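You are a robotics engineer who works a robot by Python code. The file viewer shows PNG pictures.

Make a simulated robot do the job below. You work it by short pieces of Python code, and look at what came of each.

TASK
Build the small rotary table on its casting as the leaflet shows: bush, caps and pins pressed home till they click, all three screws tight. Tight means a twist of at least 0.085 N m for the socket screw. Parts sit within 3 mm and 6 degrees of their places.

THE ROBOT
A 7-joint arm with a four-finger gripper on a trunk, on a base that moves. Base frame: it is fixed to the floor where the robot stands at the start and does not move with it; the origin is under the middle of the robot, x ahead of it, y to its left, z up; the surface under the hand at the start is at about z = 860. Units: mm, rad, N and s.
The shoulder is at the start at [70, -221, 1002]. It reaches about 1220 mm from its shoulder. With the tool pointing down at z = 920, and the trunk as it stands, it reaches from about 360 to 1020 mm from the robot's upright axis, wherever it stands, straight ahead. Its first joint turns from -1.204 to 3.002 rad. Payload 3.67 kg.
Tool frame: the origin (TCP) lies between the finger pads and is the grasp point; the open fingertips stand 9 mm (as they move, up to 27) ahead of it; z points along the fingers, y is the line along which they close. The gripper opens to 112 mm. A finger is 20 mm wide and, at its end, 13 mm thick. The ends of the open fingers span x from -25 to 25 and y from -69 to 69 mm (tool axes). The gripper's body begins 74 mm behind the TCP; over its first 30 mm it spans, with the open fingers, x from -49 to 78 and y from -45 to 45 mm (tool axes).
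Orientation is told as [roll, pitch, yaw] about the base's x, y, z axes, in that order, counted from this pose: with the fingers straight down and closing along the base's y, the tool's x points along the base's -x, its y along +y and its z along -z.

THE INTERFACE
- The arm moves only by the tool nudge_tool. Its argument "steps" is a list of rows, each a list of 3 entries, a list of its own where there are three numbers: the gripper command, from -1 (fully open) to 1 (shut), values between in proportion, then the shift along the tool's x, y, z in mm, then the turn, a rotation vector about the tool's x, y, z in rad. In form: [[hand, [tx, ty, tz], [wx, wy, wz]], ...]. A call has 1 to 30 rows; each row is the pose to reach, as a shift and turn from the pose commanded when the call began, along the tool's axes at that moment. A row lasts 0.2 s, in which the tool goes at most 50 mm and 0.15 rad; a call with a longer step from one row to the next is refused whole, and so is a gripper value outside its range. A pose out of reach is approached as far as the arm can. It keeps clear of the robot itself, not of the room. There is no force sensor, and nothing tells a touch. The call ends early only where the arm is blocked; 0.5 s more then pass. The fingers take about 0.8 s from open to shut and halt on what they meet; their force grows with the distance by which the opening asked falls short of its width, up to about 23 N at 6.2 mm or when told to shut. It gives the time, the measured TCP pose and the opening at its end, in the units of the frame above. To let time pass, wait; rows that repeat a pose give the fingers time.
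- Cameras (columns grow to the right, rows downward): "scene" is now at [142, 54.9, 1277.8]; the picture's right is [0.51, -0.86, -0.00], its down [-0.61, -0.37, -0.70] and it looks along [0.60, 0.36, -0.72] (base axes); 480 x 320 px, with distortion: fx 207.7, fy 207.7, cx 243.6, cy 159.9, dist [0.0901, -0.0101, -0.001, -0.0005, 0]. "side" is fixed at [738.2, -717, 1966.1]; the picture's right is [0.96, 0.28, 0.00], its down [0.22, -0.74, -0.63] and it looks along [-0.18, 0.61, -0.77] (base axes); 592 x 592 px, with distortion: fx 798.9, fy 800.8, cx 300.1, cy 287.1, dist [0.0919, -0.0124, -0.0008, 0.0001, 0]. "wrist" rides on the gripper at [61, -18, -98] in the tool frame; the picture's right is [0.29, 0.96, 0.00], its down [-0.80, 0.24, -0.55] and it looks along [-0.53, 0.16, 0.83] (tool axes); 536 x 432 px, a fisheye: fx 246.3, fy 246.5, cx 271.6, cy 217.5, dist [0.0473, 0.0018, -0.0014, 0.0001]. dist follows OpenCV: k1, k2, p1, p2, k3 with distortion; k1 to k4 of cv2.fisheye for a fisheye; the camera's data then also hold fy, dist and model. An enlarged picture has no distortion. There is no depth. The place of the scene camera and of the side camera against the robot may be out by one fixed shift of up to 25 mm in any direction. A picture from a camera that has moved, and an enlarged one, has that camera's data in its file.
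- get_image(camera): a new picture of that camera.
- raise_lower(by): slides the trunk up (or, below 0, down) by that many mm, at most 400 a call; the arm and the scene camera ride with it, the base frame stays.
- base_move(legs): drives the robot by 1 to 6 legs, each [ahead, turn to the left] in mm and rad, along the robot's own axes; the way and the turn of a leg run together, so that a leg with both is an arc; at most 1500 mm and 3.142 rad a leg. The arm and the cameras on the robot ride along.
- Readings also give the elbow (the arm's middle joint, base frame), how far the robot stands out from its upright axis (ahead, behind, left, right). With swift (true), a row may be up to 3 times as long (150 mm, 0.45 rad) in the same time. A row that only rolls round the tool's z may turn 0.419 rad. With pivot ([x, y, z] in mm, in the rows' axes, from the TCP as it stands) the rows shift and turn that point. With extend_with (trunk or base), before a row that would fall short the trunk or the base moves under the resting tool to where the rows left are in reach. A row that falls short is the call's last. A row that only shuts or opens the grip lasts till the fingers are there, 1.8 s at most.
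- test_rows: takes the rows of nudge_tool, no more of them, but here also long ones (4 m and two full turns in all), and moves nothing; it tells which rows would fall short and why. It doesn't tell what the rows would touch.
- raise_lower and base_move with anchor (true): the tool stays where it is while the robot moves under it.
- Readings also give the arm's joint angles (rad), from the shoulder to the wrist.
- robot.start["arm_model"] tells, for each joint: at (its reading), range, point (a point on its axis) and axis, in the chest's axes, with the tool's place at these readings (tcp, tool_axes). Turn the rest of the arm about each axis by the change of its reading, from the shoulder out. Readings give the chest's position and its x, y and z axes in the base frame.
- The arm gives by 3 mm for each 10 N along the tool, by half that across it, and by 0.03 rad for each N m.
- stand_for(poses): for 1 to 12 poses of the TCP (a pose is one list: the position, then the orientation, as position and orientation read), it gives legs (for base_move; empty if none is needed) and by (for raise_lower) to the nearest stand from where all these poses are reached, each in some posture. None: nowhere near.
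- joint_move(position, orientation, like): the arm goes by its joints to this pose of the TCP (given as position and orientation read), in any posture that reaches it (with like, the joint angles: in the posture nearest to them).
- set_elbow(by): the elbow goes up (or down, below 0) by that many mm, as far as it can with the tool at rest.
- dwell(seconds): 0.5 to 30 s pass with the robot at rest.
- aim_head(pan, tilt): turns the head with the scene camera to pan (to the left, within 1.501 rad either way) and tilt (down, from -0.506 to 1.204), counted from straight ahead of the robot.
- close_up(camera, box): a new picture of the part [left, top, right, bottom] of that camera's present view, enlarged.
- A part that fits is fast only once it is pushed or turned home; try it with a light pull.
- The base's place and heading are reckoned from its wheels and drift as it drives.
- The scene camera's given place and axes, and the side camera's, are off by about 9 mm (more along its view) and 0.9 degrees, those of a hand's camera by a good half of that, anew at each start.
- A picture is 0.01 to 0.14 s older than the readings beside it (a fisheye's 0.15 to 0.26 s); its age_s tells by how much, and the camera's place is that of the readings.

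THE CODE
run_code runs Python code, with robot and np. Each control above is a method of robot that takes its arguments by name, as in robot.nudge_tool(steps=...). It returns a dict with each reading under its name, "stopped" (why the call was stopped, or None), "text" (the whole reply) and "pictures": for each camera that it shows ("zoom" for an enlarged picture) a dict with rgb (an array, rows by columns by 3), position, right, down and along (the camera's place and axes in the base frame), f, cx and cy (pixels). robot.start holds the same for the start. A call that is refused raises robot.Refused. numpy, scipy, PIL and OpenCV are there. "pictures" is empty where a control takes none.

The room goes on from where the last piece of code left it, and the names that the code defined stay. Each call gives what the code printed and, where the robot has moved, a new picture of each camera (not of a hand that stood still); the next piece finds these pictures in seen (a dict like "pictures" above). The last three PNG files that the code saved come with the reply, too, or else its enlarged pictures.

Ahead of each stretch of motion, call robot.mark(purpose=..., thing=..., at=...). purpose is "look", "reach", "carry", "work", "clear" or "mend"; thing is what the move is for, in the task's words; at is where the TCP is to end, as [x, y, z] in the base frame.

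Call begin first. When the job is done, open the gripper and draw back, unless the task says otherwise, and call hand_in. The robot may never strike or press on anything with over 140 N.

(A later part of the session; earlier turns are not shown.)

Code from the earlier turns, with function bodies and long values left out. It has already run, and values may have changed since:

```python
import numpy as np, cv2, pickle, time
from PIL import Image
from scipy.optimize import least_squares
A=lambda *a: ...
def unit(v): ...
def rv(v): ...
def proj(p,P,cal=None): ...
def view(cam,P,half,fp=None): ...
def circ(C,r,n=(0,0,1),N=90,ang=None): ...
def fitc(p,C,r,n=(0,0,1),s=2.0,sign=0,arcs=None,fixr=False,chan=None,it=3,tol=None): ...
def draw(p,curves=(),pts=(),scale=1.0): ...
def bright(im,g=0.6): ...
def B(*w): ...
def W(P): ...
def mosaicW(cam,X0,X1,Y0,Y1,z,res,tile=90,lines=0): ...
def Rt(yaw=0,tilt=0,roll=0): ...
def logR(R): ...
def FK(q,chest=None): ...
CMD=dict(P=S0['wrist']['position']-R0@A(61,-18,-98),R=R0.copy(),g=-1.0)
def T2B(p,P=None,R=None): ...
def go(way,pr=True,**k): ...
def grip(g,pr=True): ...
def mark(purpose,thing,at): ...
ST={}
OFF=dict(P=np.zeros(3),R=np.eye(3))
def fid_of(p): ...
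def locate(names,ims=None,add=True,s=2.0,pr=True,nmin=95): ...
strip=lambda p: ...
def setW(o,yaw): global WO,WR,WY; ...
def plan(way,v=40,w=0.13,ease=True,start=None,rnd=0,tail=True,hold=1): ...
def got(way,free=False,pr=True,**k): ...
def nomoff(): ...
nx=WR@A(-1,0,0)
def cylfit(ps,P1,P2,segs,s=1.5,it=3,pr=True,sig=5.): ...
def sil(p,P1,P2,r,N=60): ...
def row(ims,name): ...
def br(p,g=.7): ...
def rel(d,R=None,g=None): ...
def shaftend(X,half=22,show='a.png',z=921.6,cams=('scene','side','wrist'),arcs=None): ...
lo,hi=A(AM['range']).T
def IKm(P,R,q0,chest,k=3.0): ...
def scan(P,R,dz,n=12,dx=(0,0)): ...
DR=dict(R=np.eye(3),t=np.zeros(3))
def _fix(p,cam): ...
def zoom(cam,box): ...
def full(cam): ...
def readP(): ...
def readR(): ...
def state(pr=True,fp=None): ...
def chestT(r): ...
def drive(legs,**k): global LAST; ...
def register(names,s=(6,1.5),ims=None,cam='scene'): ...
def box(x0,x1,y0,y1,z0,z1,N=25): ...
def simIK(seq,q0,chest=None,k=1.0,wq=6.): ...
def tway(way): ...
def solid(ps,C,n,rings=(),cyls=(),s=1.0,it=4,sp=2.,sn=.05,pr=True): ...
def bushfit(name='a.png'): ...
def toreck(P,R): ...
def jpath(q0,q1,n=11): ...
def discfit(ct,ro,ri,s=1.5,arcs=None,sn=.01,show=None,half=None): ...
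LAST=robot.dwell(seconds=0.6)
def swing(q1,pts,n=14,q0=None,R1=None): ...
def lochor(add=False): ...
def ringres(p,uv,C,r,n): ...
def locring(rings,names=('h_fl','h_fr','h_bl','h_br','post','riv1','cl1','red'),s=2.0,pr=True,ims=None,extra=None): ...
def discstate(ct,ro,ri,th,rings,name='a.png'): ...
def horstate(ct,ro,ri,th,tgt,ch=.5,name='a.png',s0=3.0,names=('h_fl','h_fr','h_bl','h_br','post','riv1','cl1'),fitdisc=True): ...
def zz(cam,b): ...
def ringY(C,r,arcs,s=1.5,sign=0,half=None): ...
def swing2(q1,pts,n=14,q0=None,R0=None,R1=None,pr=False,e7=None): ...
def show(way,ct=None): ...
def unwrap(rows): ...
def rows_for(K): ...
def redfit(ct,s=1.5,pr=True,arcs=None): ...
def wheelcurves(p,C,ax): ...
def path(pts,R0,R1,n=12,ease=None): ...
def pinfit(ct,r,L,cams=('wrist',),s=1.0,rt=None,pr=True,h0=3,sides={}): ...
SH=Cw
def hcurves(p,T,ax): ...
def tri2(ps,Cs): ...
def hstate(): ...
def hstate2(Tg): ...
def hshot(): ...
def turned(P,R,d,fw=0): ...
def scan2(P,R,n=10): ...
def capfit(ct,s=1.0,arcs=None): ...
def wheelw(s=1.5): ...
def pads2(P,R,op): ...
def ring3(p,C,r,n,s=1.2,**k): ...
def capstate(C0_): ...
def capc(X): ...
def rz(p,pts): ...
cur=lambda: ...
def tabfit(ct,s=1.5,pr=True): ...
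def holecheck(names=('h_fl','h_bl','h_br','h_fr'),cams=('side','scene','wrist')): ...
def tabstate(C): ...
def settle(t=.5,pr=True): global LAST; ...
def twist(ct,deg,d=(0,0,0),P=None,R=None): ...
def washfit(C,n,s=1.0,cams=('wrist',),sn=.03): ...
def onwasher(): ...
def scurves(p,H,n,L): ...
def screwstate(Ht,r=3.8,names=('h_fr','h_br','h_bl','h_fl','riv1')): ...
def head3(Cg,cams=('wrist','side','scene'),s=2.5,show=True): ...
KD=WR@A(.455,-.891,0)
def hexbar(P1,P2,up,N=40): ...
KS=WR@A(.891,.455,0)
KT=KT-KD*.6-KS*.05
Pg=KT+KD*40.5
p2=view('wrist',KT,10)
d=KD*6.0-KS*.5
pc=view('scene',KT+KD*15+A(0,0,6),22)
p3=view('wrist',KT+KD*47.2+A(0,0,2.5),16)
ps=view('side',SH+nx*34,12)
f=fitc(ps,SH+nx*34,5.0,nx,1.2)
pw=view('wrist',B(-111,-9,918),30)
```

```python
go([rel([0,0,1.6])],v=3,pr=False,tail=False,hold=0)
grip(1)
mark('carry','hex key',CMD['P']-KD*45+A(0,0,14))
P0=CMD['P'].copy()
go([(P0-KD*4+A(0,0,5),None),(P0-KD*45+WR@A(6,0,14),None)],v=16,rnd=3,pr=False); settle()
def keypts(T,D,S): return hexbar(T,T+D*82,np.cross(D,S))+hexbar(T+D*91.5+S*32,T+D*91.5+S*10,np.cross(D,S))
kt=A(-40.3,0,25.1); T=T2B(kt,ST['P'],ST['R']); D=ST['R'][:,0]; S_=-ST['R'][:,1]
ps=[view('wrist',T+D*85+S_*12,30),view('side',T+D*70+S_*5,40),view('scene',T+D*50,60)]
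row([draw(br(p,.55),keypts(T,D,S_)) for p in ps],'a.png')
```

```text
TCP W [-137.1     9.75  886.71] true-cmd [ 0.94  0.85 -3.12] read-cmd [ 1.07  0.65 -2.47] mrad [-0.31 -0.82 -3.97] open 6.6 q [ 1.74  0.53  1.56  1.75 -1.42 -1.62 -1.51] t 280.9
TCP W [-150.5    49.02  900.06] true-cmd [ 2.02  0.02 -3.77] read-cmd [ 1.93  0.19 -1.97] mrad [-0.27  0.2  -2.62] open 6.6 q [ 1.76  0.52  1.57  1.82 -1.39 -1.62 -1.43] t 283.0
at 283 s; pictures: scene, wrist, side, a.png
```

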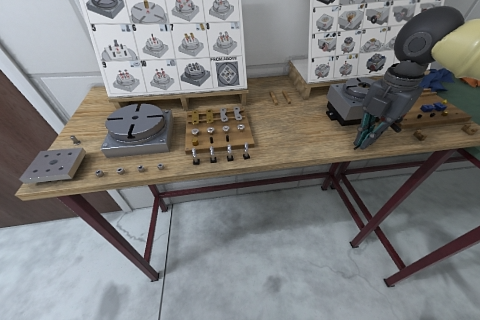

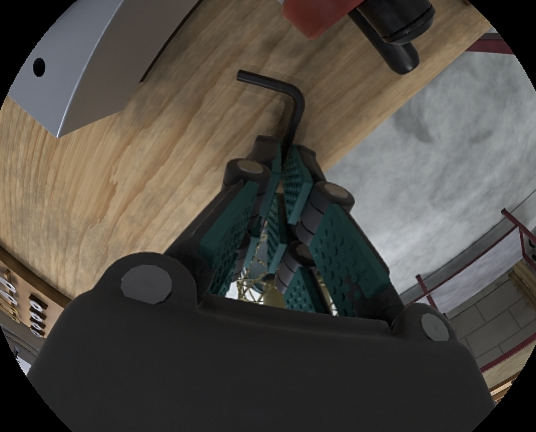

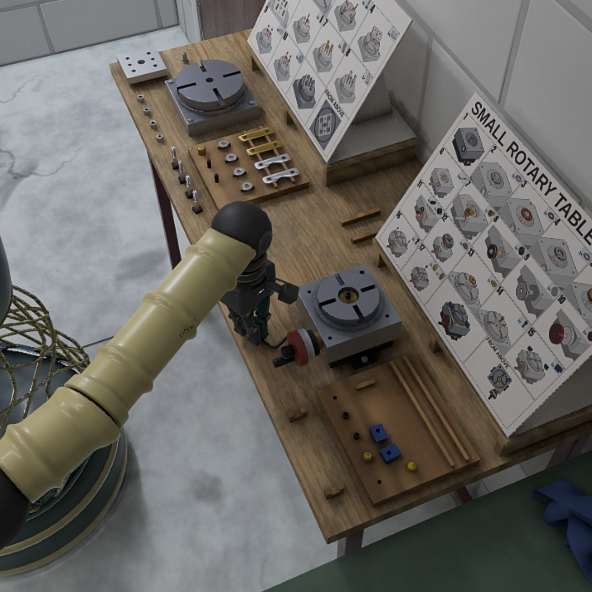

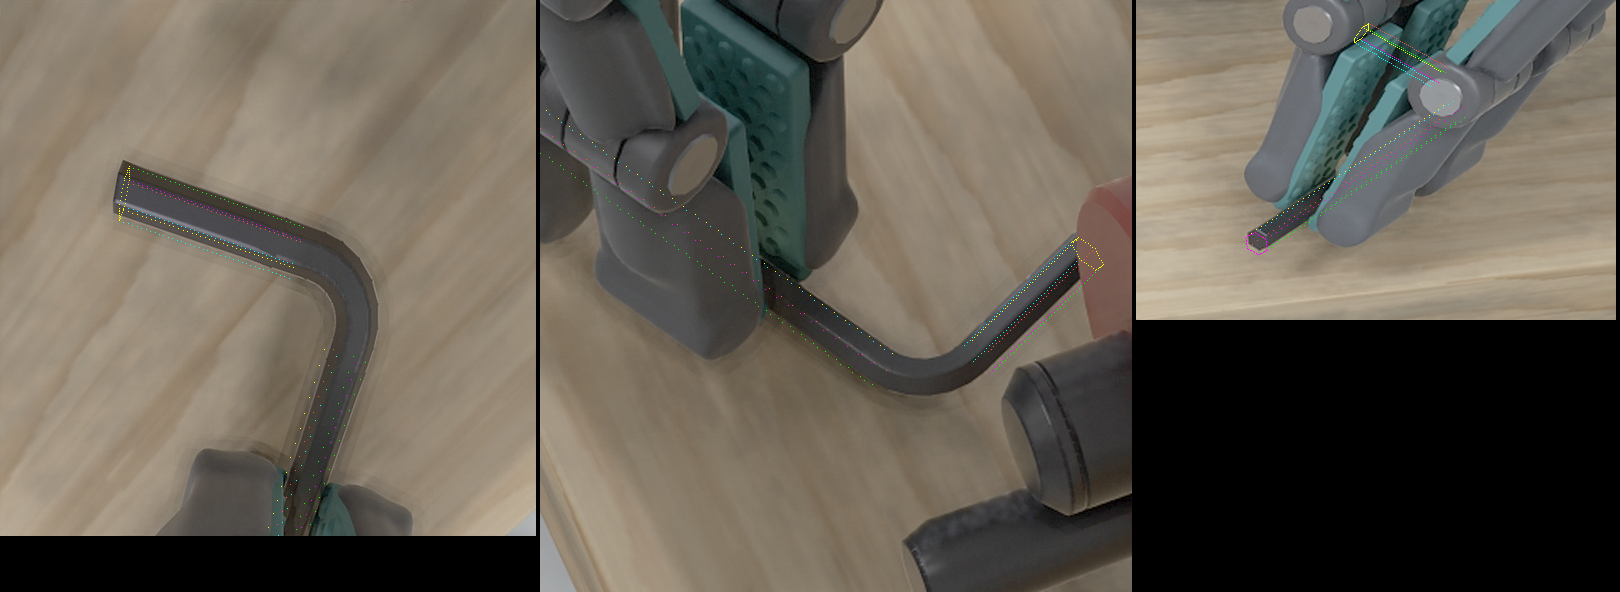

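```python
HS=B(-74.95,-118.18,876)
kt=A(-40.0,0,25.0)
Rl=Rt(180,-86.5); print(Rl[:,2]@WR,Rl[:,0]@WR)
Pl=HS+A(0,0,8)-Rl@kt; print(W(Pl))
pts=[CMD['P'],B(-158,52,945),B(-152,35,1000),B(-125,-40,1015),B(-104,-112,992),Pl+A(0,0,12)]
way=path(pts,CMD['R'],Rl,n=14,ease=lambda s:np.clip((s-.12)/.72,0,1))+[(Pl,Rl)]
for P,R in way: print(W(P).round(),(R[:,2]@WR).round(2),'keytip',W(P+R@kt).round(),'corner',W(P+R@(kt+A(92,0,0))).round(),'short',W(P+R@(kt+A(92,-32,0))).round(),'box',W(P+R@A(-49,0,-76)).round())
print(tway(way))
q0=A(LAST['joint angles']); seq=plan(way,v=32,w=.11,rnd=12); print(len(seq))
for q,e in simIK(seq,q0)[::2]: print(q,round(e,1),W(DR['R']@FK(q)[2][3]+DR['t']).round())
```

```text
[ 1.   -0.   -0.06] [ 0.06 -0.    1.  ]
[ -97.46 -118.18  925.45]
[-155.   51.  926.] [ 0.  0. -1.] keytip [-174.   86.  901.] corner [-132.    4.  901.] short [-103.   19.  901.] box [-178.   94. 1002.]
[-158.   51.  948.] [ 0.04 -0.03 -1.  ] keytip [-176.   86.  921.] corner [-132.    5.  925.] short [-104.   20.  926.] box [-184.   96. 1022.]
[-155.   44.  969.] [ 0.18 -0.1  -0.98] keytip [-172.   75.  938.] corner [-123.   -1.  954.] short [-97.  17. 957.] box [-195.   92. 1035.]
[-153.   38.  991.] [ 0.32 -0.15 -0.94] keytip [-168.   64.  955.] corner [-115.   -5.  984.] short [-91.  15. 989.] box [-205.   87. 1046.]
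[-148.   23. 1002.] [ 0.45 -0.19 -0.87] keytip [-160.   45.  962.] corner [-106.  -17. 1004.] short [ -85.    6. 1010.] box [-211.   71. 1046.]
[-140.    2. 1007.] [ 0.58 -0.22 -0.78] keytip [-148.   20.  964.] corner [ -96.  -33. 1017.] short [ -78.   -8. 1024.] box [-212.   47. 1037.]
[-133.  -18. 1011.] [ 0.7  -0.22 -0.68] keytip [-136.   -5.  966.] corner [ -88.  -49. 1030.] short [ -72.  -22. 1037.] box [-212.   22. 1028.]
[-125.  -39. 1015.] [ 0.8  -0.21 -0.56] keytip [-124.  -29.  969.] corner [ -81.  -64. 1042.] short [ -69.  -35. 1049.] box [-209.   -5. 1018.]
[-119.  -60. 1009.] [ 0.88 -0.17 -0.43] keytip [-112.  -53.  962.] corner [ -77.  -78. 1044.] short [ -69.  -48. 1049.] box [-205.  -33.  998.]
[-113.  -80. 1002.] [ 0.95 -0.12 -0.3 ] keytip [-101.  -77.  957.] corner [ -75.  -92. 1044.] short [ -70.  -61. 1048.] box [-199.  -63.  979.]
[-107. -101.  996.] [ 0.98 -0.06 -0.16] keytip [ -89. -100.  952.] corner [ -74. -106. 1043.] short [ -72.  -74. 1045.] box [-190.  -93.  960.]
[-103. -113.  982.] [ 1.   -0.   -0.06] keytip [ -80. -113.  940.] corner [ -75. -113. 1032.] short [ -75.  -81. 1032.] box [-182. -113.  937.]
[-100. -116.  960.] [ 1.   -0.   -0.06] keytip [ -78. -116.  918.] corner [ -72. -116. 1010.] short [ -72.  -84. 1010.] box [-179. -116.  915.]
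[ -97. -118.  937.] [ 1.   -0.   -0.06] keytip [ -75. -118.  896.] corner [ -69. -118.  988.] short [-69. -86. 988.] box [-176. -118.  893.]
[ -97. -118.  925.] [ 1.   -0.   -0.06] keytip [ -75. -118.  884.] corner [ -69. -118.  976.] short [-69. -86. 976.] box [-176. -118.  881.]
every row is in reach
24
[ 1.77  0.52  1.58  1.82 -1.37 -1.63 -1.43] 0.0 [-567. -195. 1099.]
[ 1.83  0.55  1.6   1.87 -1.42 -1.61 -1.47] 0.0 [-583. -196. 1125.]
[ 1.86  0.59  1.61  1.94 -1.55 -1.54 -1.55] 0.0 [-607. -202. 1137.]
[ 1.88  0.64  1.61  2.01 -1.7  -1.44 -1.63] 0.0 [-635. -211. 1137.]
[ 1.86  0.71  1.61  2.06 -1.87 -1.31 -1.72] 0.0 [-666. -222. 1124.]
[ 1.82  0.78  1.6   2.1  -2.05 -1.15 -1.8 ] 0.0 [-698. -232. 1104.]
[ 1.76  0.85  1.59  2.12 -2.24 -0.97 -1.87] 0.0 [-730. -241. 1076.]
[ 1.68  0.91  1.6   2.11 -2.45 -0.75 -1.92] 0.0 [-758. -246. 1042.]
[ 1.55  0.95  1.65  2.06 -2.67 -0.52 -1.94] 0.1 [-778. -248. 1001.]
[ 1.32  0.95  1.8   2.01 -2.85 -0.37 -1.98] 0.1 [-784. -242.  932.]
[ 1.22  0.94  1.88  2.   -2.85 -0.37 -2.05] 0.0 [-783. -237.  899.]
[ 1.2   0.93  1.9   1.99 -2.85 -0.37 -2.06] 0.0 [-783. -235.  892.]
at 283 s; pictures: scene, wrist, side
```

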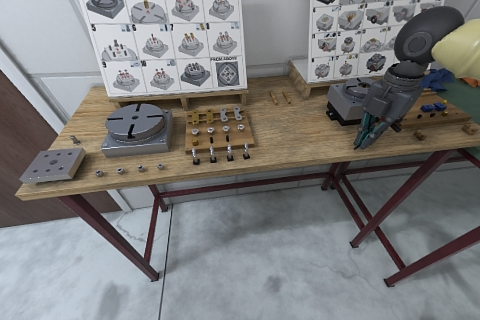

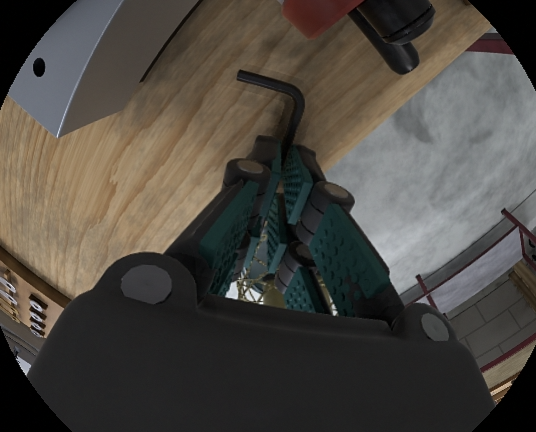

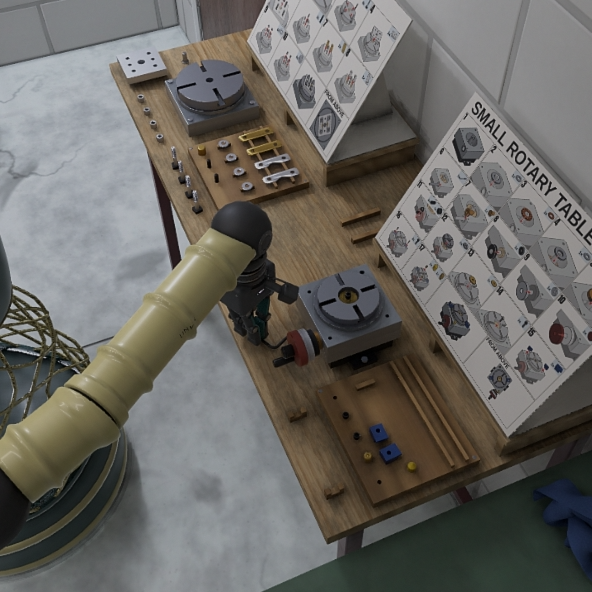

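```python
pts=[CMD['P'],B(-158,52,945),B(-152,35,1004),B(-125,-40,1022),B(-104,-112,1000),Pl+A(0,0,12)]
way=path(pts,CMD['R'],Rl,n=14,ease=lambda s:np.clip((s-.12)/.72,0,1))+[(Pl,Rl)]
OFF.update(P=WR@A(0.6,0,-2.4),R=np.eye(3))
mark('carry','hex key',Pl)
got(way,v=30,w=.10,rnd=12,pr=False); settle()
locate(['h_fr','h_br','cl1','cl2','riv2','riv1'],add=False); state()
T=T2B(kt,ST['P'],ST['R']); D=ST['R'][:,0]; S_=-ST['R'][:,1]; print(W(T))
ps=[view('wrist',T,22),view('side',T+D*10,22),view('scene',T+D*4,18)]
row([draw(br(p,.55),keypts(T,D,S_)+[circ(HS,3.27)]) for p in ps],'a.png')
ps=[view('wrist',T+D*85+S_*12,30),view('side',T+D*80+S_*10,30),view('scene',T+D*80+S_*10,40)]
row([draw(br(p,.55),keypts(T,D,S_)) for p in ps],'b.png')
```

```text
TCP W [ -97.22 -118.33  926.96] true-cmd [ 0.84 -0.15 -0.89] read-cmd [ 0.1  -0.32 -2.49] mrad [ 0.88  2.31 -7.14] open 0.0 q [ 1.11  0.91  2.01  2.   -2.74 -0.4  -2.22] t 288.8
   located by ['cl1']
TCP W [ -97.83 -117.64  924.63] true-cmd [ 0.23  0.54 -3.22] read-cmd [ 0.1  -0.32 -2.49] mrad [ 0.9   2.84 -5.42] open 0.0 q [ 1.11  0.91  2.01  2.   -2.74 -0.4  -2.22] t 288.8
   pnp px [0.2]
TCP W [ -97.83 -117.64  924.63] true-cmd [ 0.23  0.54 -3.22] read-cmd [ 0.1  -0.32 -2.49] mrad [ 0.9   2.84 -5.42] open 0.0 q [ 1.11  0.91  2.01  2.   -2.74 -0.4  -2.22] t 288.8
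[ -75.44 -117.72  883.12]
at 289 s; pictures: scene, wrist, side, a.png, b.png
```

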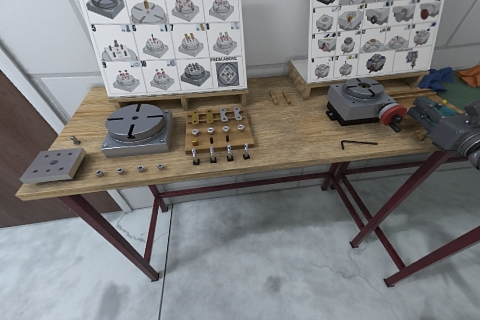

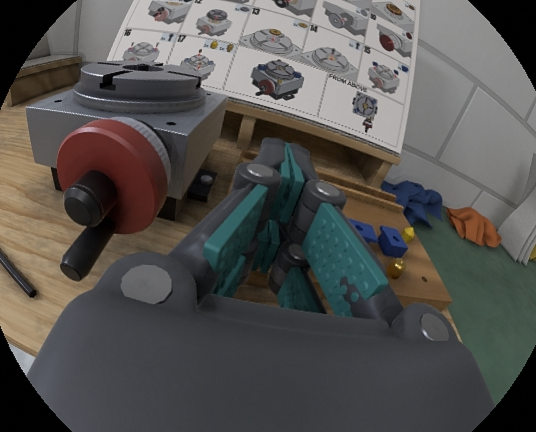

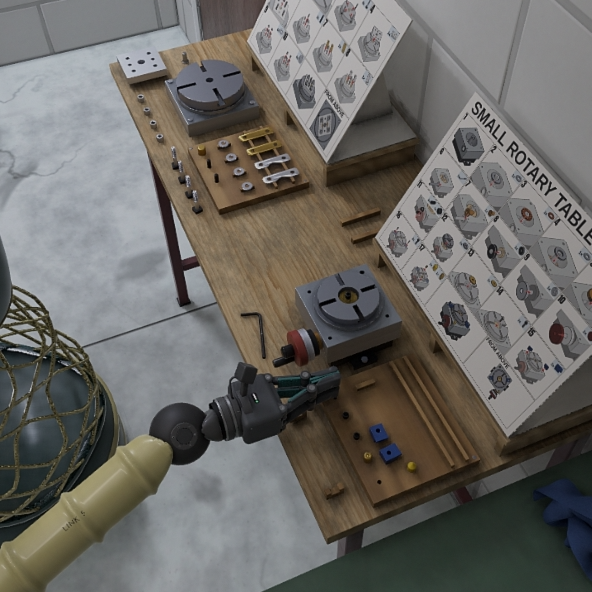

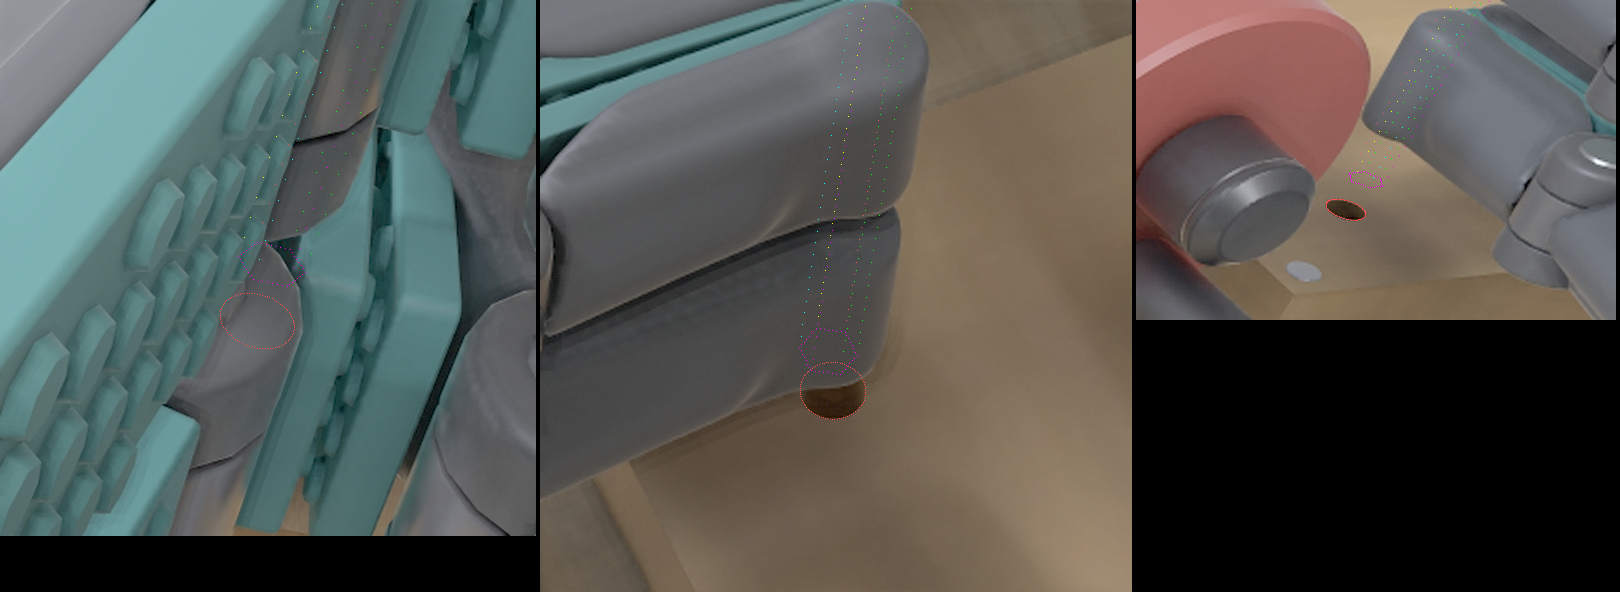

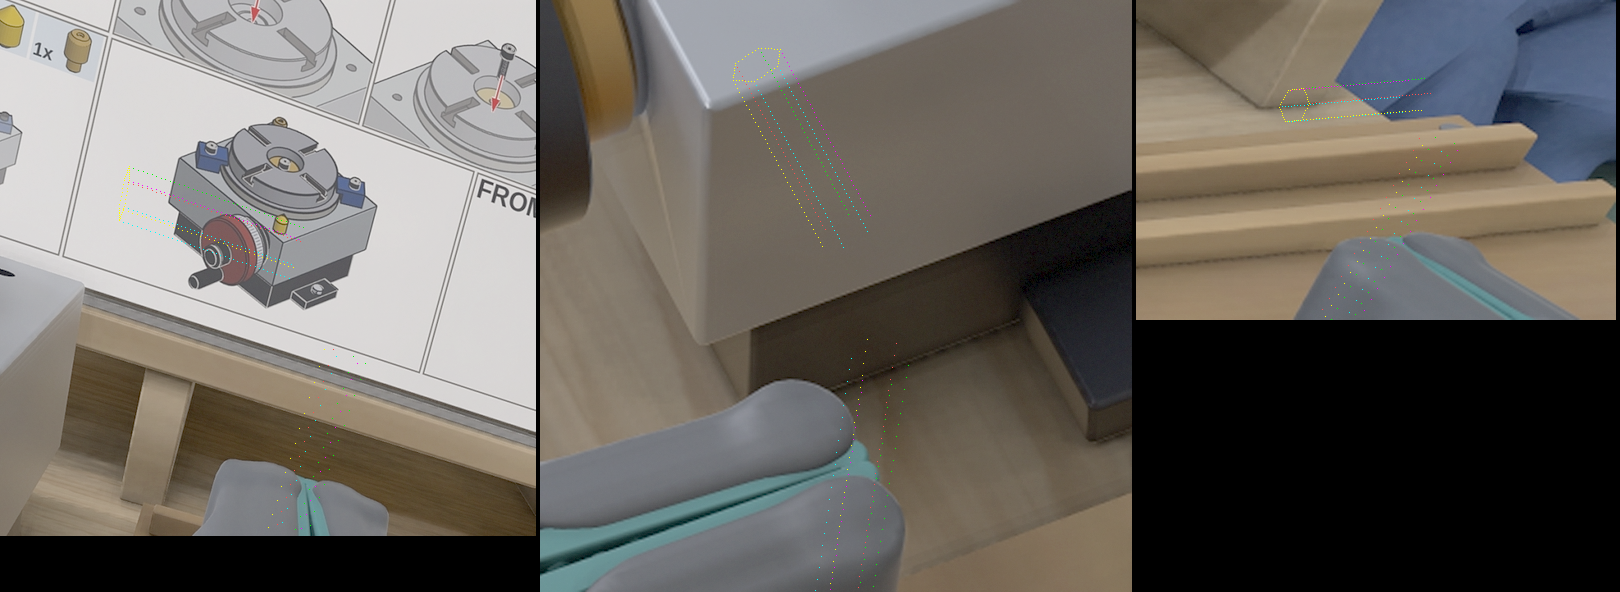

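```python
import inspect
ps=full('side'); pc=full('scene'); pw=full('wrist')
print(type(ps), ps.keys())
m=mosaicW('side',-200,-60,-60,130,862.5,5)
print(type(m), getattr(m,'shape',None))
row([ps['rgb'],pc['rgb'],pw['rgb']],'a.png')
state()
```

```text
<class 'dict'> dict_keys(['position', 'right', 'down', 'along', 'f', 'cx', 'cy', 'fy', 'dist', 'model', 'age_s', 'rgb', 'cam'])
<class 'numpy.ndarray'> (28, 38, 3)
TCP W [ -97.83 -117.64  924.63] true-cmd [ 0.23  0.54 -3.22] read-cmd [ 0.1  -0.32 -2.49] mrad [ 0.9   2.84 -5.42] open 0.0 q [ 1.11  0.91  2.01  2.   -2.74 -0.4  -2.22] t 288.8
at 289 s; pictures: a.png
```

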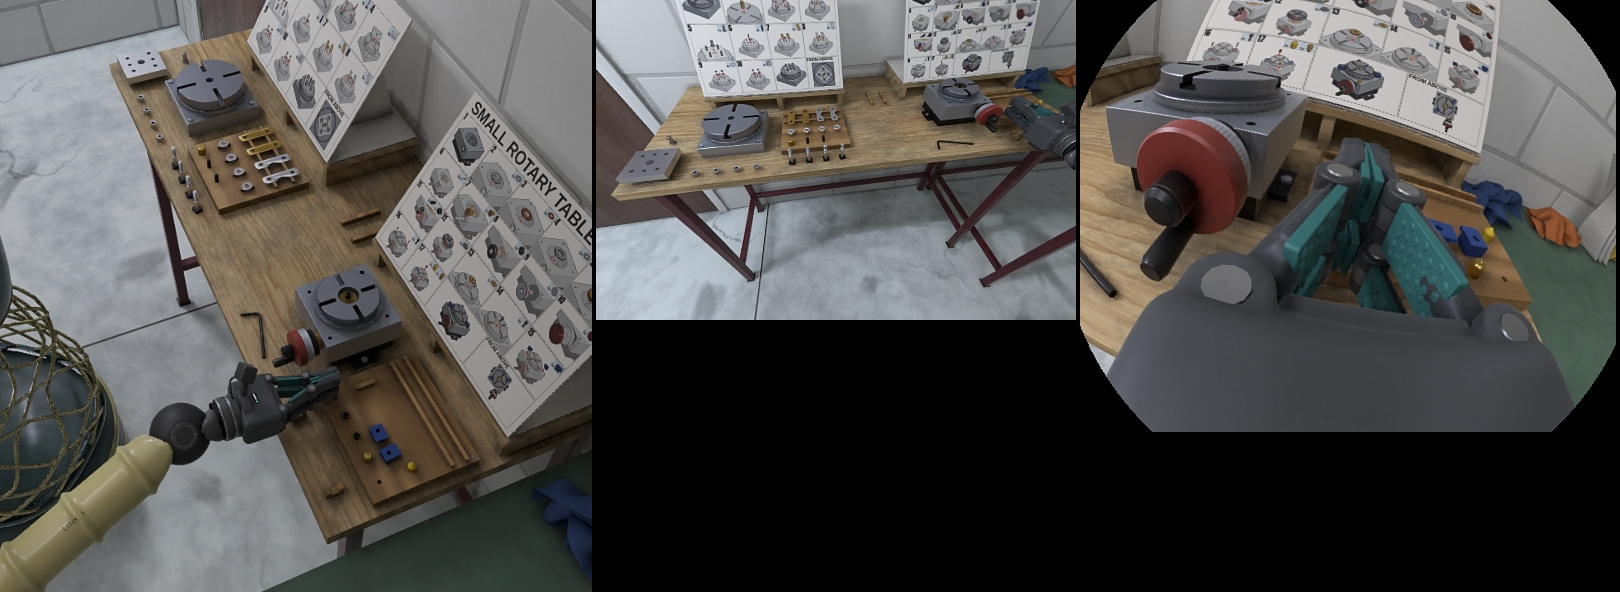

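```python
m1=mosaicW('side',-200,-60,-60,130,863.5,.2,lines=20)
m2=mosaicW('scene',-200,-60,-60,130,863.5,.2,lines=20)
print(m1.shape)
row([m1,m2],'a.png')
```

```text
(700, 950, 3)
at 289 s; pictures: a.png
```

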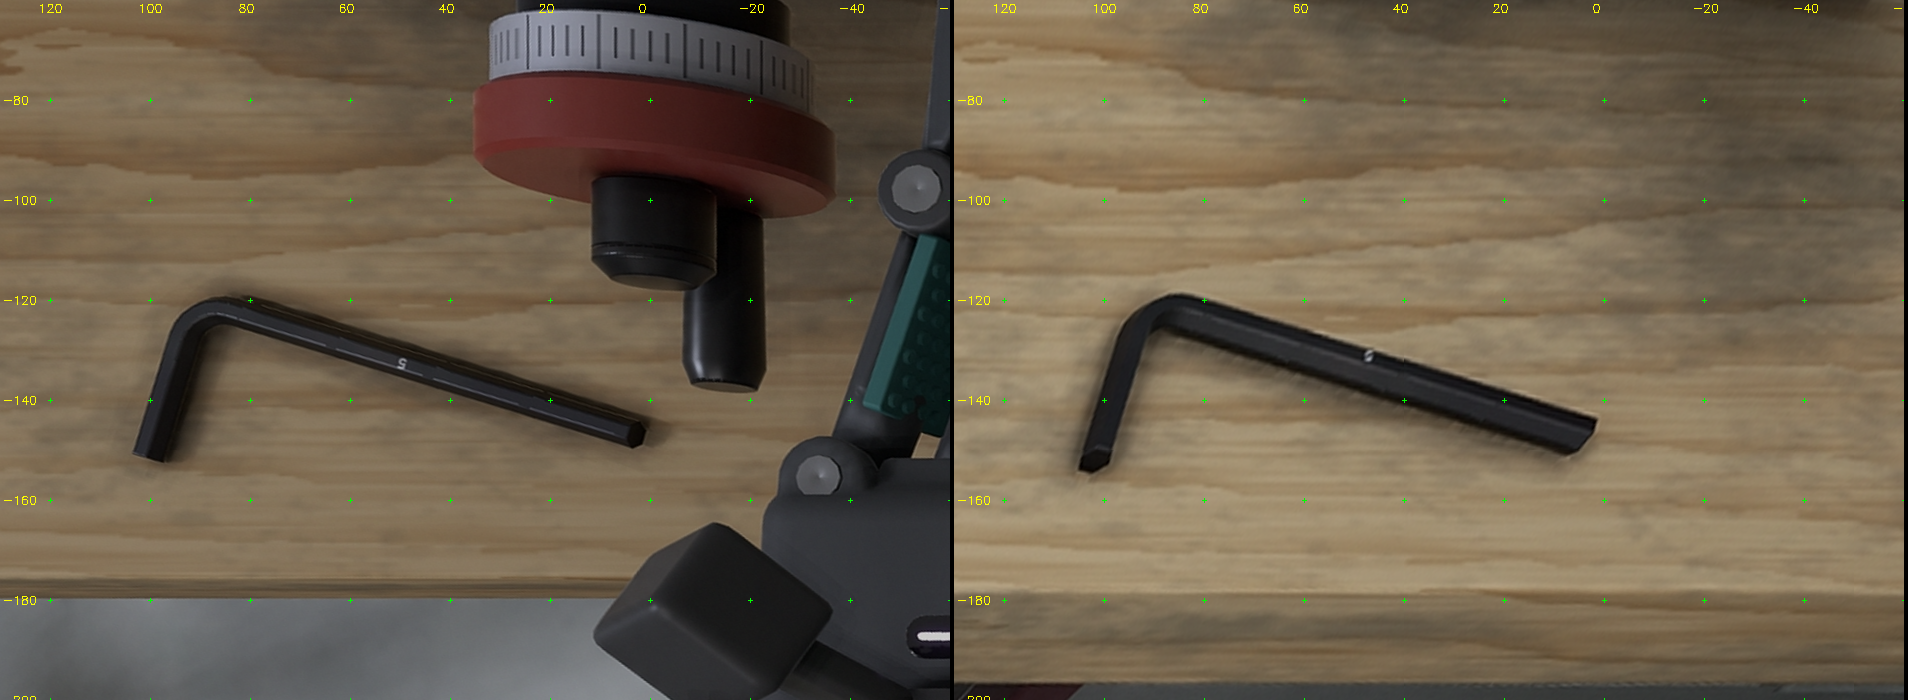

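```python
print(OFF, CMD)
print([ (j['at'],j['range']) for j in robot.start['arm_model']['joints']] if 'joints' in robot.start['arm_model'] else robot.start['arm_model'])
m1=mosaicW('side',-210,-150,-20,130,860.6,.16,lines=10)
m2=mosaicW('scene',-210,-150,-20,130,860.6,.16,lines=10)
Image.fromarray(np.vstack([m1,m2])).save('a.png')
T=B(-147.5,2.5,862.5); D=WR@A(.29,.957,0); S=WR@A(-.957,.29,0)
vs=[view(c,T+D*55+S*8,62) for c in('side','scene')]
row([draw(v,keypts(T,unit(D),unit(S)),scale=1.6) for v in vs],'b.png')
```

```text
{'P': array([ 0.46,  0.38, -2.4 ]), 'R': array([[1., 0., 0.],
       [0., 1., 0.],
       [0., 0., 1.]])} {'P': array([591.03, -94.8 , 927.22]), 'R': array([[ 0.05,  0.64,  0.77],
       [ 0.04, -0.77,  0.63],
       [ 1.  ,  0.  , -0.06]]), 'g': 1}
{'at': [2.96008, -0.11153, 0.88191, 1.59034, -0.07173, -1.35071, 0.90059], 'range': [[-1.15192, 2.96706], [-0.40143, 2.56563], [-2.56563, 2.56563], [0.03491, 2.51327], [-2.86234, 2.86234], [-2.00713, 2.00713], [-3.00197, 3.00197]], 'point': [[69.9, -136.1, 0.1], [69.9, -221.4, 0.1], [97.9, -204.0, 152.6], [185.5, -135.5, 501.1], [285.5, -13.4, 503.2], [483.4, 236.2, 431.9], [483.4, 236.2, 376.9]], 'axis': [[0.0, -1.0, 0.0001], [0.9836, 0.0, -0.1805], [0.1794, 0.1113, 0.9775], [-0.772, 0.6317, 0.0697], [0.6061, 0.7648, -0.2184], [0.7838, -0.6211, 0.0002], [0.0002, -0.0001, -1.0]], 'slides': [False, False, False, False, False, False, False], 'tcp': [483.4, 236.2, 210.4], 'tool_axes': [[-1.0, 0.0, -0.0002], [0.0, 1.0, -0.0001], [0.0002, -0.0001, -1.0]]}
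at 289 s; pictures: a.png, b.png
```

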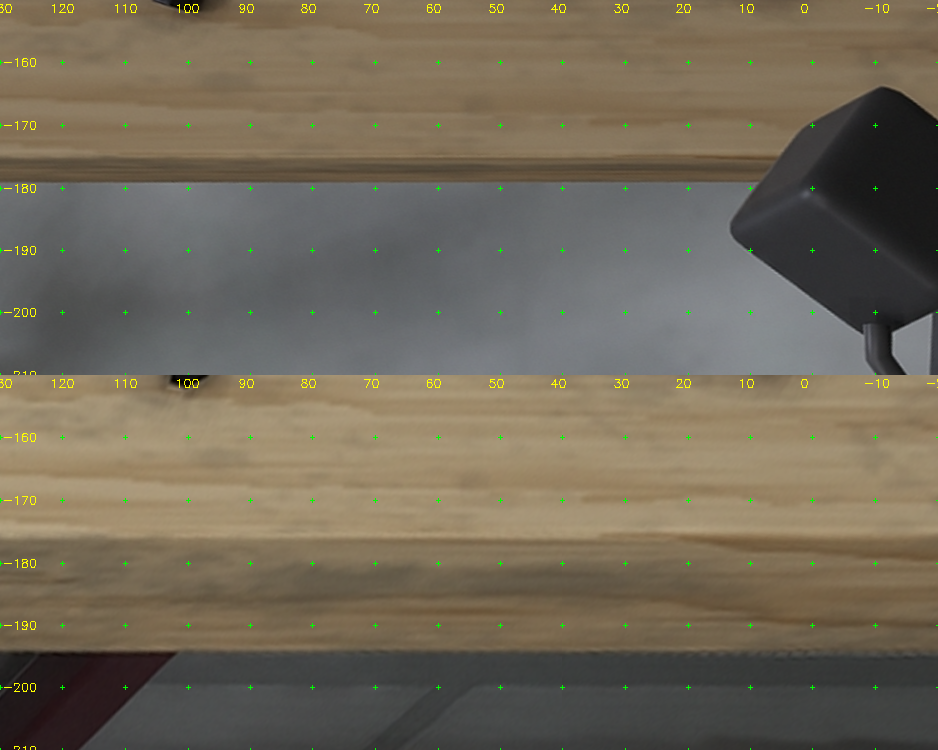

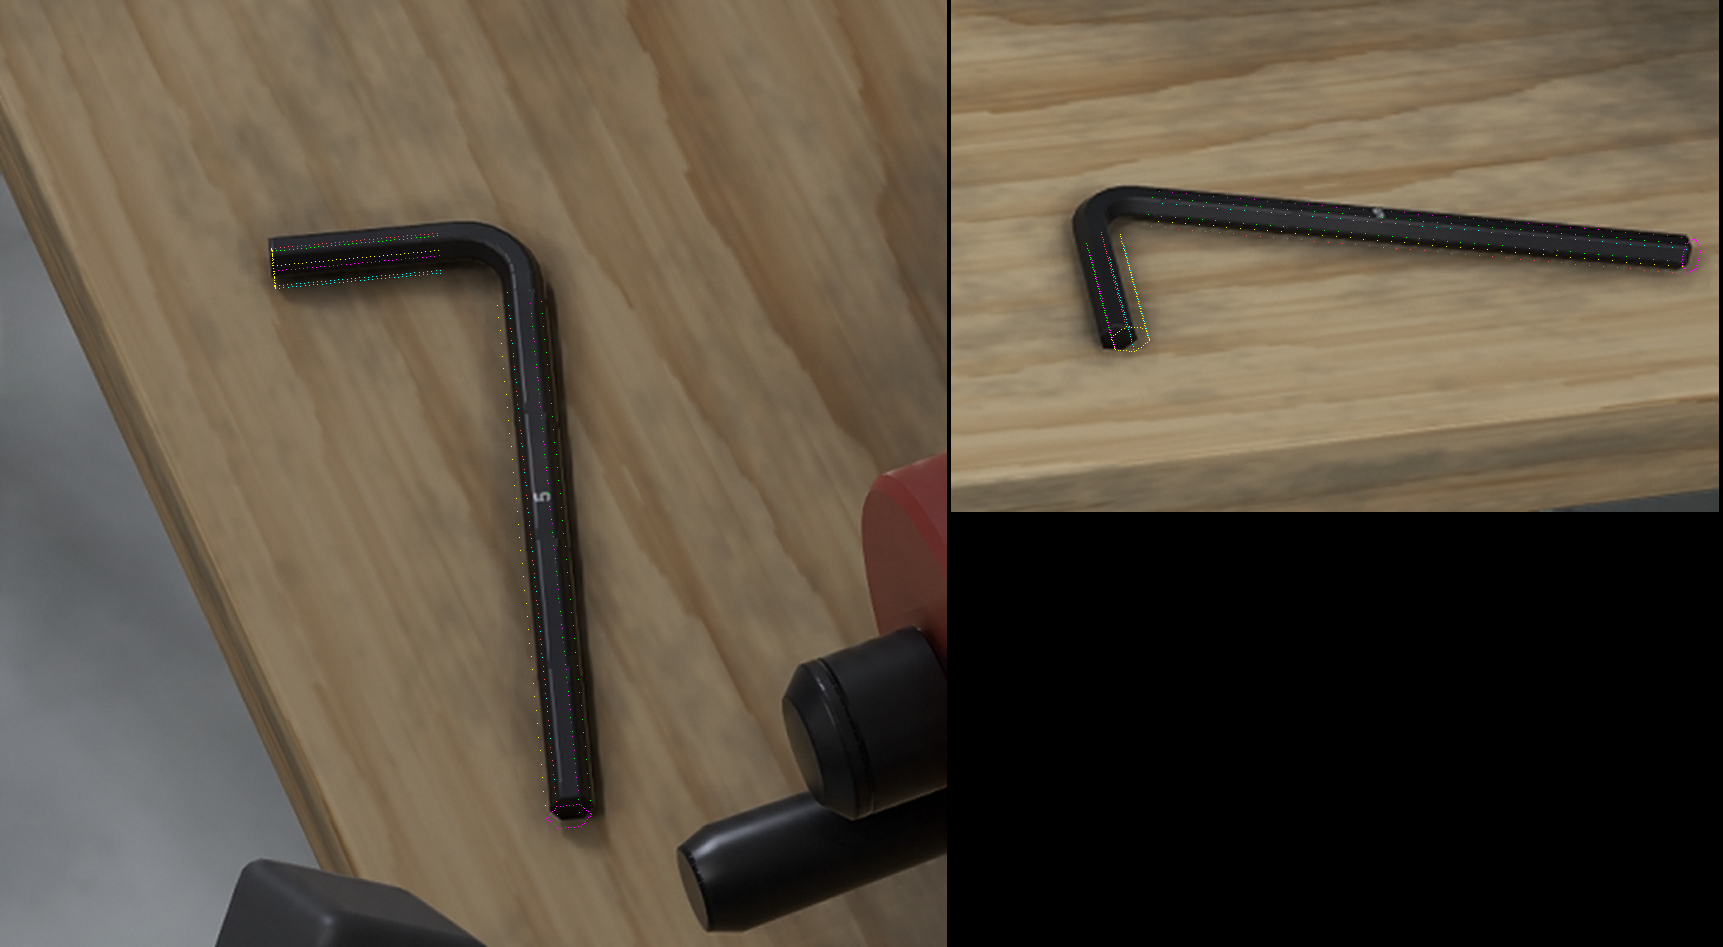

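```python
np.set_printoptions(precision=2,suppress=True,linewidth=170)
T=B(-146.8,3.9,862.5); D=unit(WR@A(.293,.956,0)); S=np.cross([0,0,1],D)
KT1,KD1=T.copy(),D.copy()
hd=np.degrees(np.arctan2(*(D@WR)[[1,0]])); print(hd)
def RW(x,z): x=unit(WR@A(x)); z=unit(WR@A(z)); return np.c_[x,np.cross(z,x),z]
Redge=RW((0,1,0),(1,0,0))
def yawpath(pts,y0,y1,n,t0=0,t1=0):
    pts=A(pts); L=np.r_[0,np.cumsum(np.linalg.norm(np.diff(pts,axis=0),axis=1))]
    return [(A([np.interp(s*L[-1],L,pts[:,k]) for k in range(3)]),Rt(y0+s*(y1-y0),t0+s*(t1-t0))) for s in np.arange(1,n+1)/n]
Pp=T+D*42+A(0,0,25.5)
q0=LAST['joint angles']
for y1 in (hd,hd-180):
    print('option',y1)
    w1=yawpath([CMD['P'],B(-130,-110,990),B(-140,-30,1010),Pp+A(0,0,80),Pp],180,y1,16,-86.5,0)
    Pe=B(-145,45,888)
    w2=yawpath([Pp,Pe],y1,y1+180-hd,4)
    w3=path([Pe,Pe+A(0,0,30),B(-230,35,900),B(-240,33,862.5)],w2[-1][1],Redge,12)+[(B(-205,33,862.5),Redge)]
    o=simIK([(P,R,0) for P,R in w1+w2+w3],q0)
    for i,(q,e) in enumerate(o): print(i,q,round(e,1))
```

```text
72.96046487978593
option 72.96046487978593
0 [ 1.17  0.91  2.    2.06 -2.7  -0.62 -2.19] 0.0
1 [ 1.24  0.89  2.    2.1  -2.64 -0.85 -2.16] 0.0
2 [ 1.31  0.86  1.99  2.12 -2.58 -1.06 -2.13] 0.0
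3 [ 1.38  0.81  1.98  2.13 -2.52 -1.28 -2.07] 0.0
4 [ 1.43  0.74  1.96  2.12 -2.47 -1.48 -1.99] 0.0
5 [ 1.48  0.67  1.95  2.1  -2.4  -1.66 -1.9 ] 0.0
6 [ 1.52  0.6   1.95  2.06 -2.32 -1.81 -1.8 ] 0.0
7 [ 1.54  0.53  1.95  2.02 -2.24 -1.93 -1.68] 0.0
8 [ 1.58  0.49  1.91  1.97 -2.13 -2.   -1.54] 0.0
9 [ 1.64  0.46  1.84  1.92 -1.98 -2.   -1.37] 0.1
10 [ 1.67  0.43  1.8   1.88 -1.86 -2.   -1.22] 0.0
11 [ 1.67  0.41  1.8   1.84 -1.75 -2.   -1.09] 0.0
12 [ 1.64  0.41  1.8   1.81 -1.69 -1.97 -0.98] 0.0
13 [ 1.6   0.43  1.81  1.79 -1.63 -1.94 -0.87] 0.0
14 [ 1.57  0.45  1.82  1.78 -1.59 -1.88 -0.77] 0.0
15 [ 1.53  0.47  1.83  1.78 -1.56 -1.82 -0.67] 0.0
16 [ 1.53  0.48  1.83  1.79 -1.55 -1.81 -1.13] 0.1
17 [ 1.54  0.48  1.82  1.79 -1.55 -1.81 -1.59] 0.1
18 [ 1.54  0.49  1.82  1.8  -1.54 -1.8  -2.06] 0.1
19 [ 1.54  0.49  1.81  1.81 -1.54 -1.8  -2.52] 0.1
20 [ 1.58  0.51  1.8   1.88 -1.64 -1.76 -2.59] 0.0
21 [ 1.61  0.53  1.78  1.95 -1.74 -1.72 -2.66] 0.0
22 [ 1.62  0.57  1.75  2.04 -1.86 -1.66 -2.71] 0.0
23 [ 1.62  0.63  1.72  2.15 -1.99 -1.6  -2.76] 0.0
24 [ 1.62  0.68  1.69  2.24 -2.14 -1.53 -2.81] 0.0
25 [ 1.61  0.74  1.65  2.32 -2.3  -1.45 -2.86] 0.0
26 [ 1.6   0.8   1.61  2.4  -2.47 -1.36 -2.92] 0.0
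27 [ 1.57  0.87  1.57  2.45 -2.66 -1.26 -2.97] 0.1
28 [ 1.57  0.95  1.49  2.49 -2.85 -1.13 -2.99] 0.7
29 [ 1.73  0.97  1.33  2.48 -2.85 -0.98 -2.99] 42.1
30 [ 1.88  0.98  1.19  2.47 -2.85 -0.86 -2.99] 85.4
31 [ 2.    0.96  1.08  2.46 -2.85 -0.75 -2.99] 130.1
32 [ 1.96  0.9   1.11  2.4  -2.85 -0.75 -2.99] 127.7
option -107.03953512021407
0 [ 1.02  0.8   2.2   2.1  -2.85 -0.91 -2.18] 0.5
1 [ 1.54  0.8   1.64  2.13 -2.85 -1.28 -1.7 ] 1.9
2 [ 1.59  0.67  1.66  2.08 -2.74 -1.68 -1.62] 0.1
3 [ 1.63  0.54  1.67  1.97 -2.61 -2.   -1.48] 0.1
4 [ 1.97  0.4   1.3   1.83 -2.09 -2.   -1.04] 0.2
5 [ 2.1   0.28  1.15  1.68 -1.71 -2.   -0.79] 0.1
6 [ 2.16  0.2   1.06  1.54 -1.4  -2.   -0.58] 0.1
7 [ 2.18  0.16  1.01  1.44 -1.14 -2.   -0.35] 0.1
8 [ 2.16  0.17  0.99  1.38 -0.93 -1.96 -0.08] 0.0
9 [ 2.17  0.19  0.98  1.38 -0.77 -1.86  0.21] 0.0
10 [ 2.19  0.23  0.95  1.43 -0.65 -1.7   0.49] 0.1
11 [ 2.24  0.27  0.91  1.52 -0.59 -1.51  0.78] 0.1
12 [ 2.29  0.29  0.84  1.6  -0.57 -1.31  1.05] 0.1
13 [ 2.36  0.26  0.75  1.69 -0.56 -1.12  1.34] 0.1
14 [ 2.43  0.19  0.65  1.75 -0.54 -0.96  1.64] 0.1
15 [ 2.48  0.07  0.54  1.78 -0.5  -0.87  1.92] 0.1
16 [ 2.44  0.15  0.63  1.79 -0.63 -0.91  1.56] 0.1
17 [ 2.39  0.21  0.71  1.79 -0.75 -0.97  1.18] 0.1
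18 [ 2.34  0.27  0.79  1.8  -0.85 -1.03  0.79] 0.1
19 [ 2.28  0.32  0.86  1.81 -0.93 -1.08  0.38] 0.1
20 [ 2.29  0.4   0.88  1.84 -0.91 -0.99  0.44] 0.0
21 [ 2.29  0.47  0.89  1.88 -0.89 -0.89  0.51] 0.0
22 [ 2.3   0.54  0.88  1.94 -0.89 -0.75  0.59] 0.0
23 [ 2.31  0.62  0.85  2.02 -0.92 -0.6   0.68] 0.1
24 [ 2.33  0.68  0.8   2.09 -0.95 -0.42  0.77] 0.1
25 [ 2.37  0.71  0.71  2.16 -0.97 -0.22  0.85] 0.1
26 [ 2.43  0.7   0.59  2.23 -0.93  0.01  0.88] 0.1
27 [ 2.45  0.71  0.5   2.3  -0.85  0.23  0.86] 0.1
28 [ 2.42  0.74  0.47  2.36 -0.78  0.43  0.83] 0.1
29 [ 2.33  0.76  0.48  2.39 -0.74  0.63  0.81] 0.1
30 [ 2.22  0.78  0.51  2.42 -0.73  0.83  0.8 ] 0.1
31 [ 2.09  0.79  0.57  2.43 -0.74  1.02  0.81] 0.1
32 [ 2.07  0.72  0.61  2.37 -0.7   1.02  0.83] 0.0
at 289 s; pictures: none, as the robot has not moved
```

```python
def manifold(P,R,N=150,seed=0):
    rng=np.random.default_rng(seed); Pr=DR['R'].T@(P-DR['t']); Rr=DR['R'].T@R; out=[]
    for k in range(N):
        q=lo+(hi-lo)*rng.random(7); q[:4]=[rng.uniform(.5,2.6),rng.uniform(0,1.2),rng.uniform(0,2.3),2.2]
        def f(x): p,r,_,_=FK(x,None); return np.r_[p-Pr,300*logR(r.T@Rr),.05*(x-q)]
        o=least_squares(f,q,bounds=(lo+.005,hi-.005),max_nfev=60)
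        if np.linalg.norm(o.fun[:6])<.3: out.append(o.x)
    return A(out)
for az in (-20,0,20):
    Rz=rv([0,0,np.radians(az)])@Redge
    M=manifold(B(-205,33,862.5),Rz,60)
    M=M[np.lexsort((M[:,2],np.sign(M[:,5])))]
    print('az',az); 
    for q in M[::3]: print(q)
```

```text
az -20
[ 1.83  0.72  0.91  2.42  2.79 -1.38 -2.67]
[ 1.61  0.82  1.15  2.42  2.78 -1.31 -2.86]
[ 1.    0.86  1.8   2.42  2.8  -1.16  3.  ]
[ 0.97  0.85  1.83  2.42  2.8  -1.15  2.97]
[ 0.83  0.82  1.98  2.42  2.82 -1.12  2.87]
[ 0.64  0.74  2.19  2.42  2.86 -1.07  2.69]
[ 1.96  0.62  0.75  2.42 -0.33  1.43  0.62]
[ 1.85  0.71  0.89  2.42 -0.35  1.39  0.49]
[ 1.78  0.75  0.96  2.42 -0.36  1.36  0.43]
[ 1.72  0.77  1.03  2.42 -0.36  1.34  0.38]
[ 1.7   0.78  1.05  2.42 -0.36  1.34  0.36]
[ 1.6   0.82  1.15  2.42 -0.36  1.31  0.28]
[ 1.49  0.84  1.28  2.42 -0.36  1.28  0.2 ]
[ 1.42  0.86  1.35  2.42 -0.36  1.26  0.15]
[ 1.25  0.87  1.54  2.42 -0.36  1.22  0.03]
[ 0.9   0.84  1.91  2.42 -0.33  1.13 -0.22]
az 0
[ 2.16  0.6   0.48  2.37  2.43 -1.12 -2.18]
[ 1.85  0.89  0.88  2.37  2.51 -0.88 -2.54]
[ 1.64  0.97  1.13  2.37  2.58 -0.79 -2.72]
[ 1.51  0.99  1.27  2.37  2.62 -0.74 -2.82]
[ 0.42  0.72  2.54  2.37 -2.86 -0.63  2.16]
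[ 1.94  0.83  0.78  2.37 -0.66  0.93  0.69]
[ 1.87  0.88  0.86  2.37 -0.64  0.89  0.62]
[ 1.82  0.9   0.92  2.37 -0.63  0.86  0.57]
[ 1.75  0.93  1.    2.37 -0.6   0.83  0.51]
[ 1.65  0.96  1.11  2.37 -0.57  0.79  0.43]
[ 1.48  1.    1.31  2.37 -0.5   0.73  0.3 ]
[ 1.3   1.02  1.52  2.37 -0.43  0.69  0.15]
[ 1.13  1.01  1.7   2.37 -0.35  0.65  0.01]
[ 0.76  0.94  2.12  2.37 -0.1   0.6  -0.39]
[ 0.52  0.81  2.41  2.37  0.15  0.6  -0.77]
az 20
[ 2.12  0.77  0.54  2.25  1.88 -0.76 -1.85]
[ 1.82  0.98  0.95  2.25  1.9  -0.46 -2.02]
[ 1.59  1.05  1.22  2.25  1.97 -0.32 -2.16]
[ 1.5   1.06  1.32  2.25  2.02 -0.28 -2.23]
[ 0.88  1.03  2.04  2.25 -2.59 -0.13  2.23]
[ 2.18  0.69  0.45  2.25 -1.25  0.84  1.33]
[ 1.95  0.92  0.78  2.25 -1.26  0.56  1.19]
[ 1.83  0.98  0.93  2.25 -1.24  0.47  1.13]
[ 1.69  1.02  1.09  2.25 -1.21  0.38  1.05]
[ 1.49  1.06  1.34  2.25 -1.11  0.27  0.9 ]
[ 1.32  1.07  1.53  2.25 -0.97  0.2   0.72]
[ 1.2   1.07  1.67  2.25 -0.76  0.15  0.48]
[ 1.11  1.07  1.77  2.25 -0.51  0.12  0.21]
[ 0.98  1.05  1.92  2.25  0.1   0.11 -0.43]
[ 0.67  0.95  2.29  2.25  1.06  0.24 -1.48]
at 289 s; pictures: none, as the robot has not moved
```

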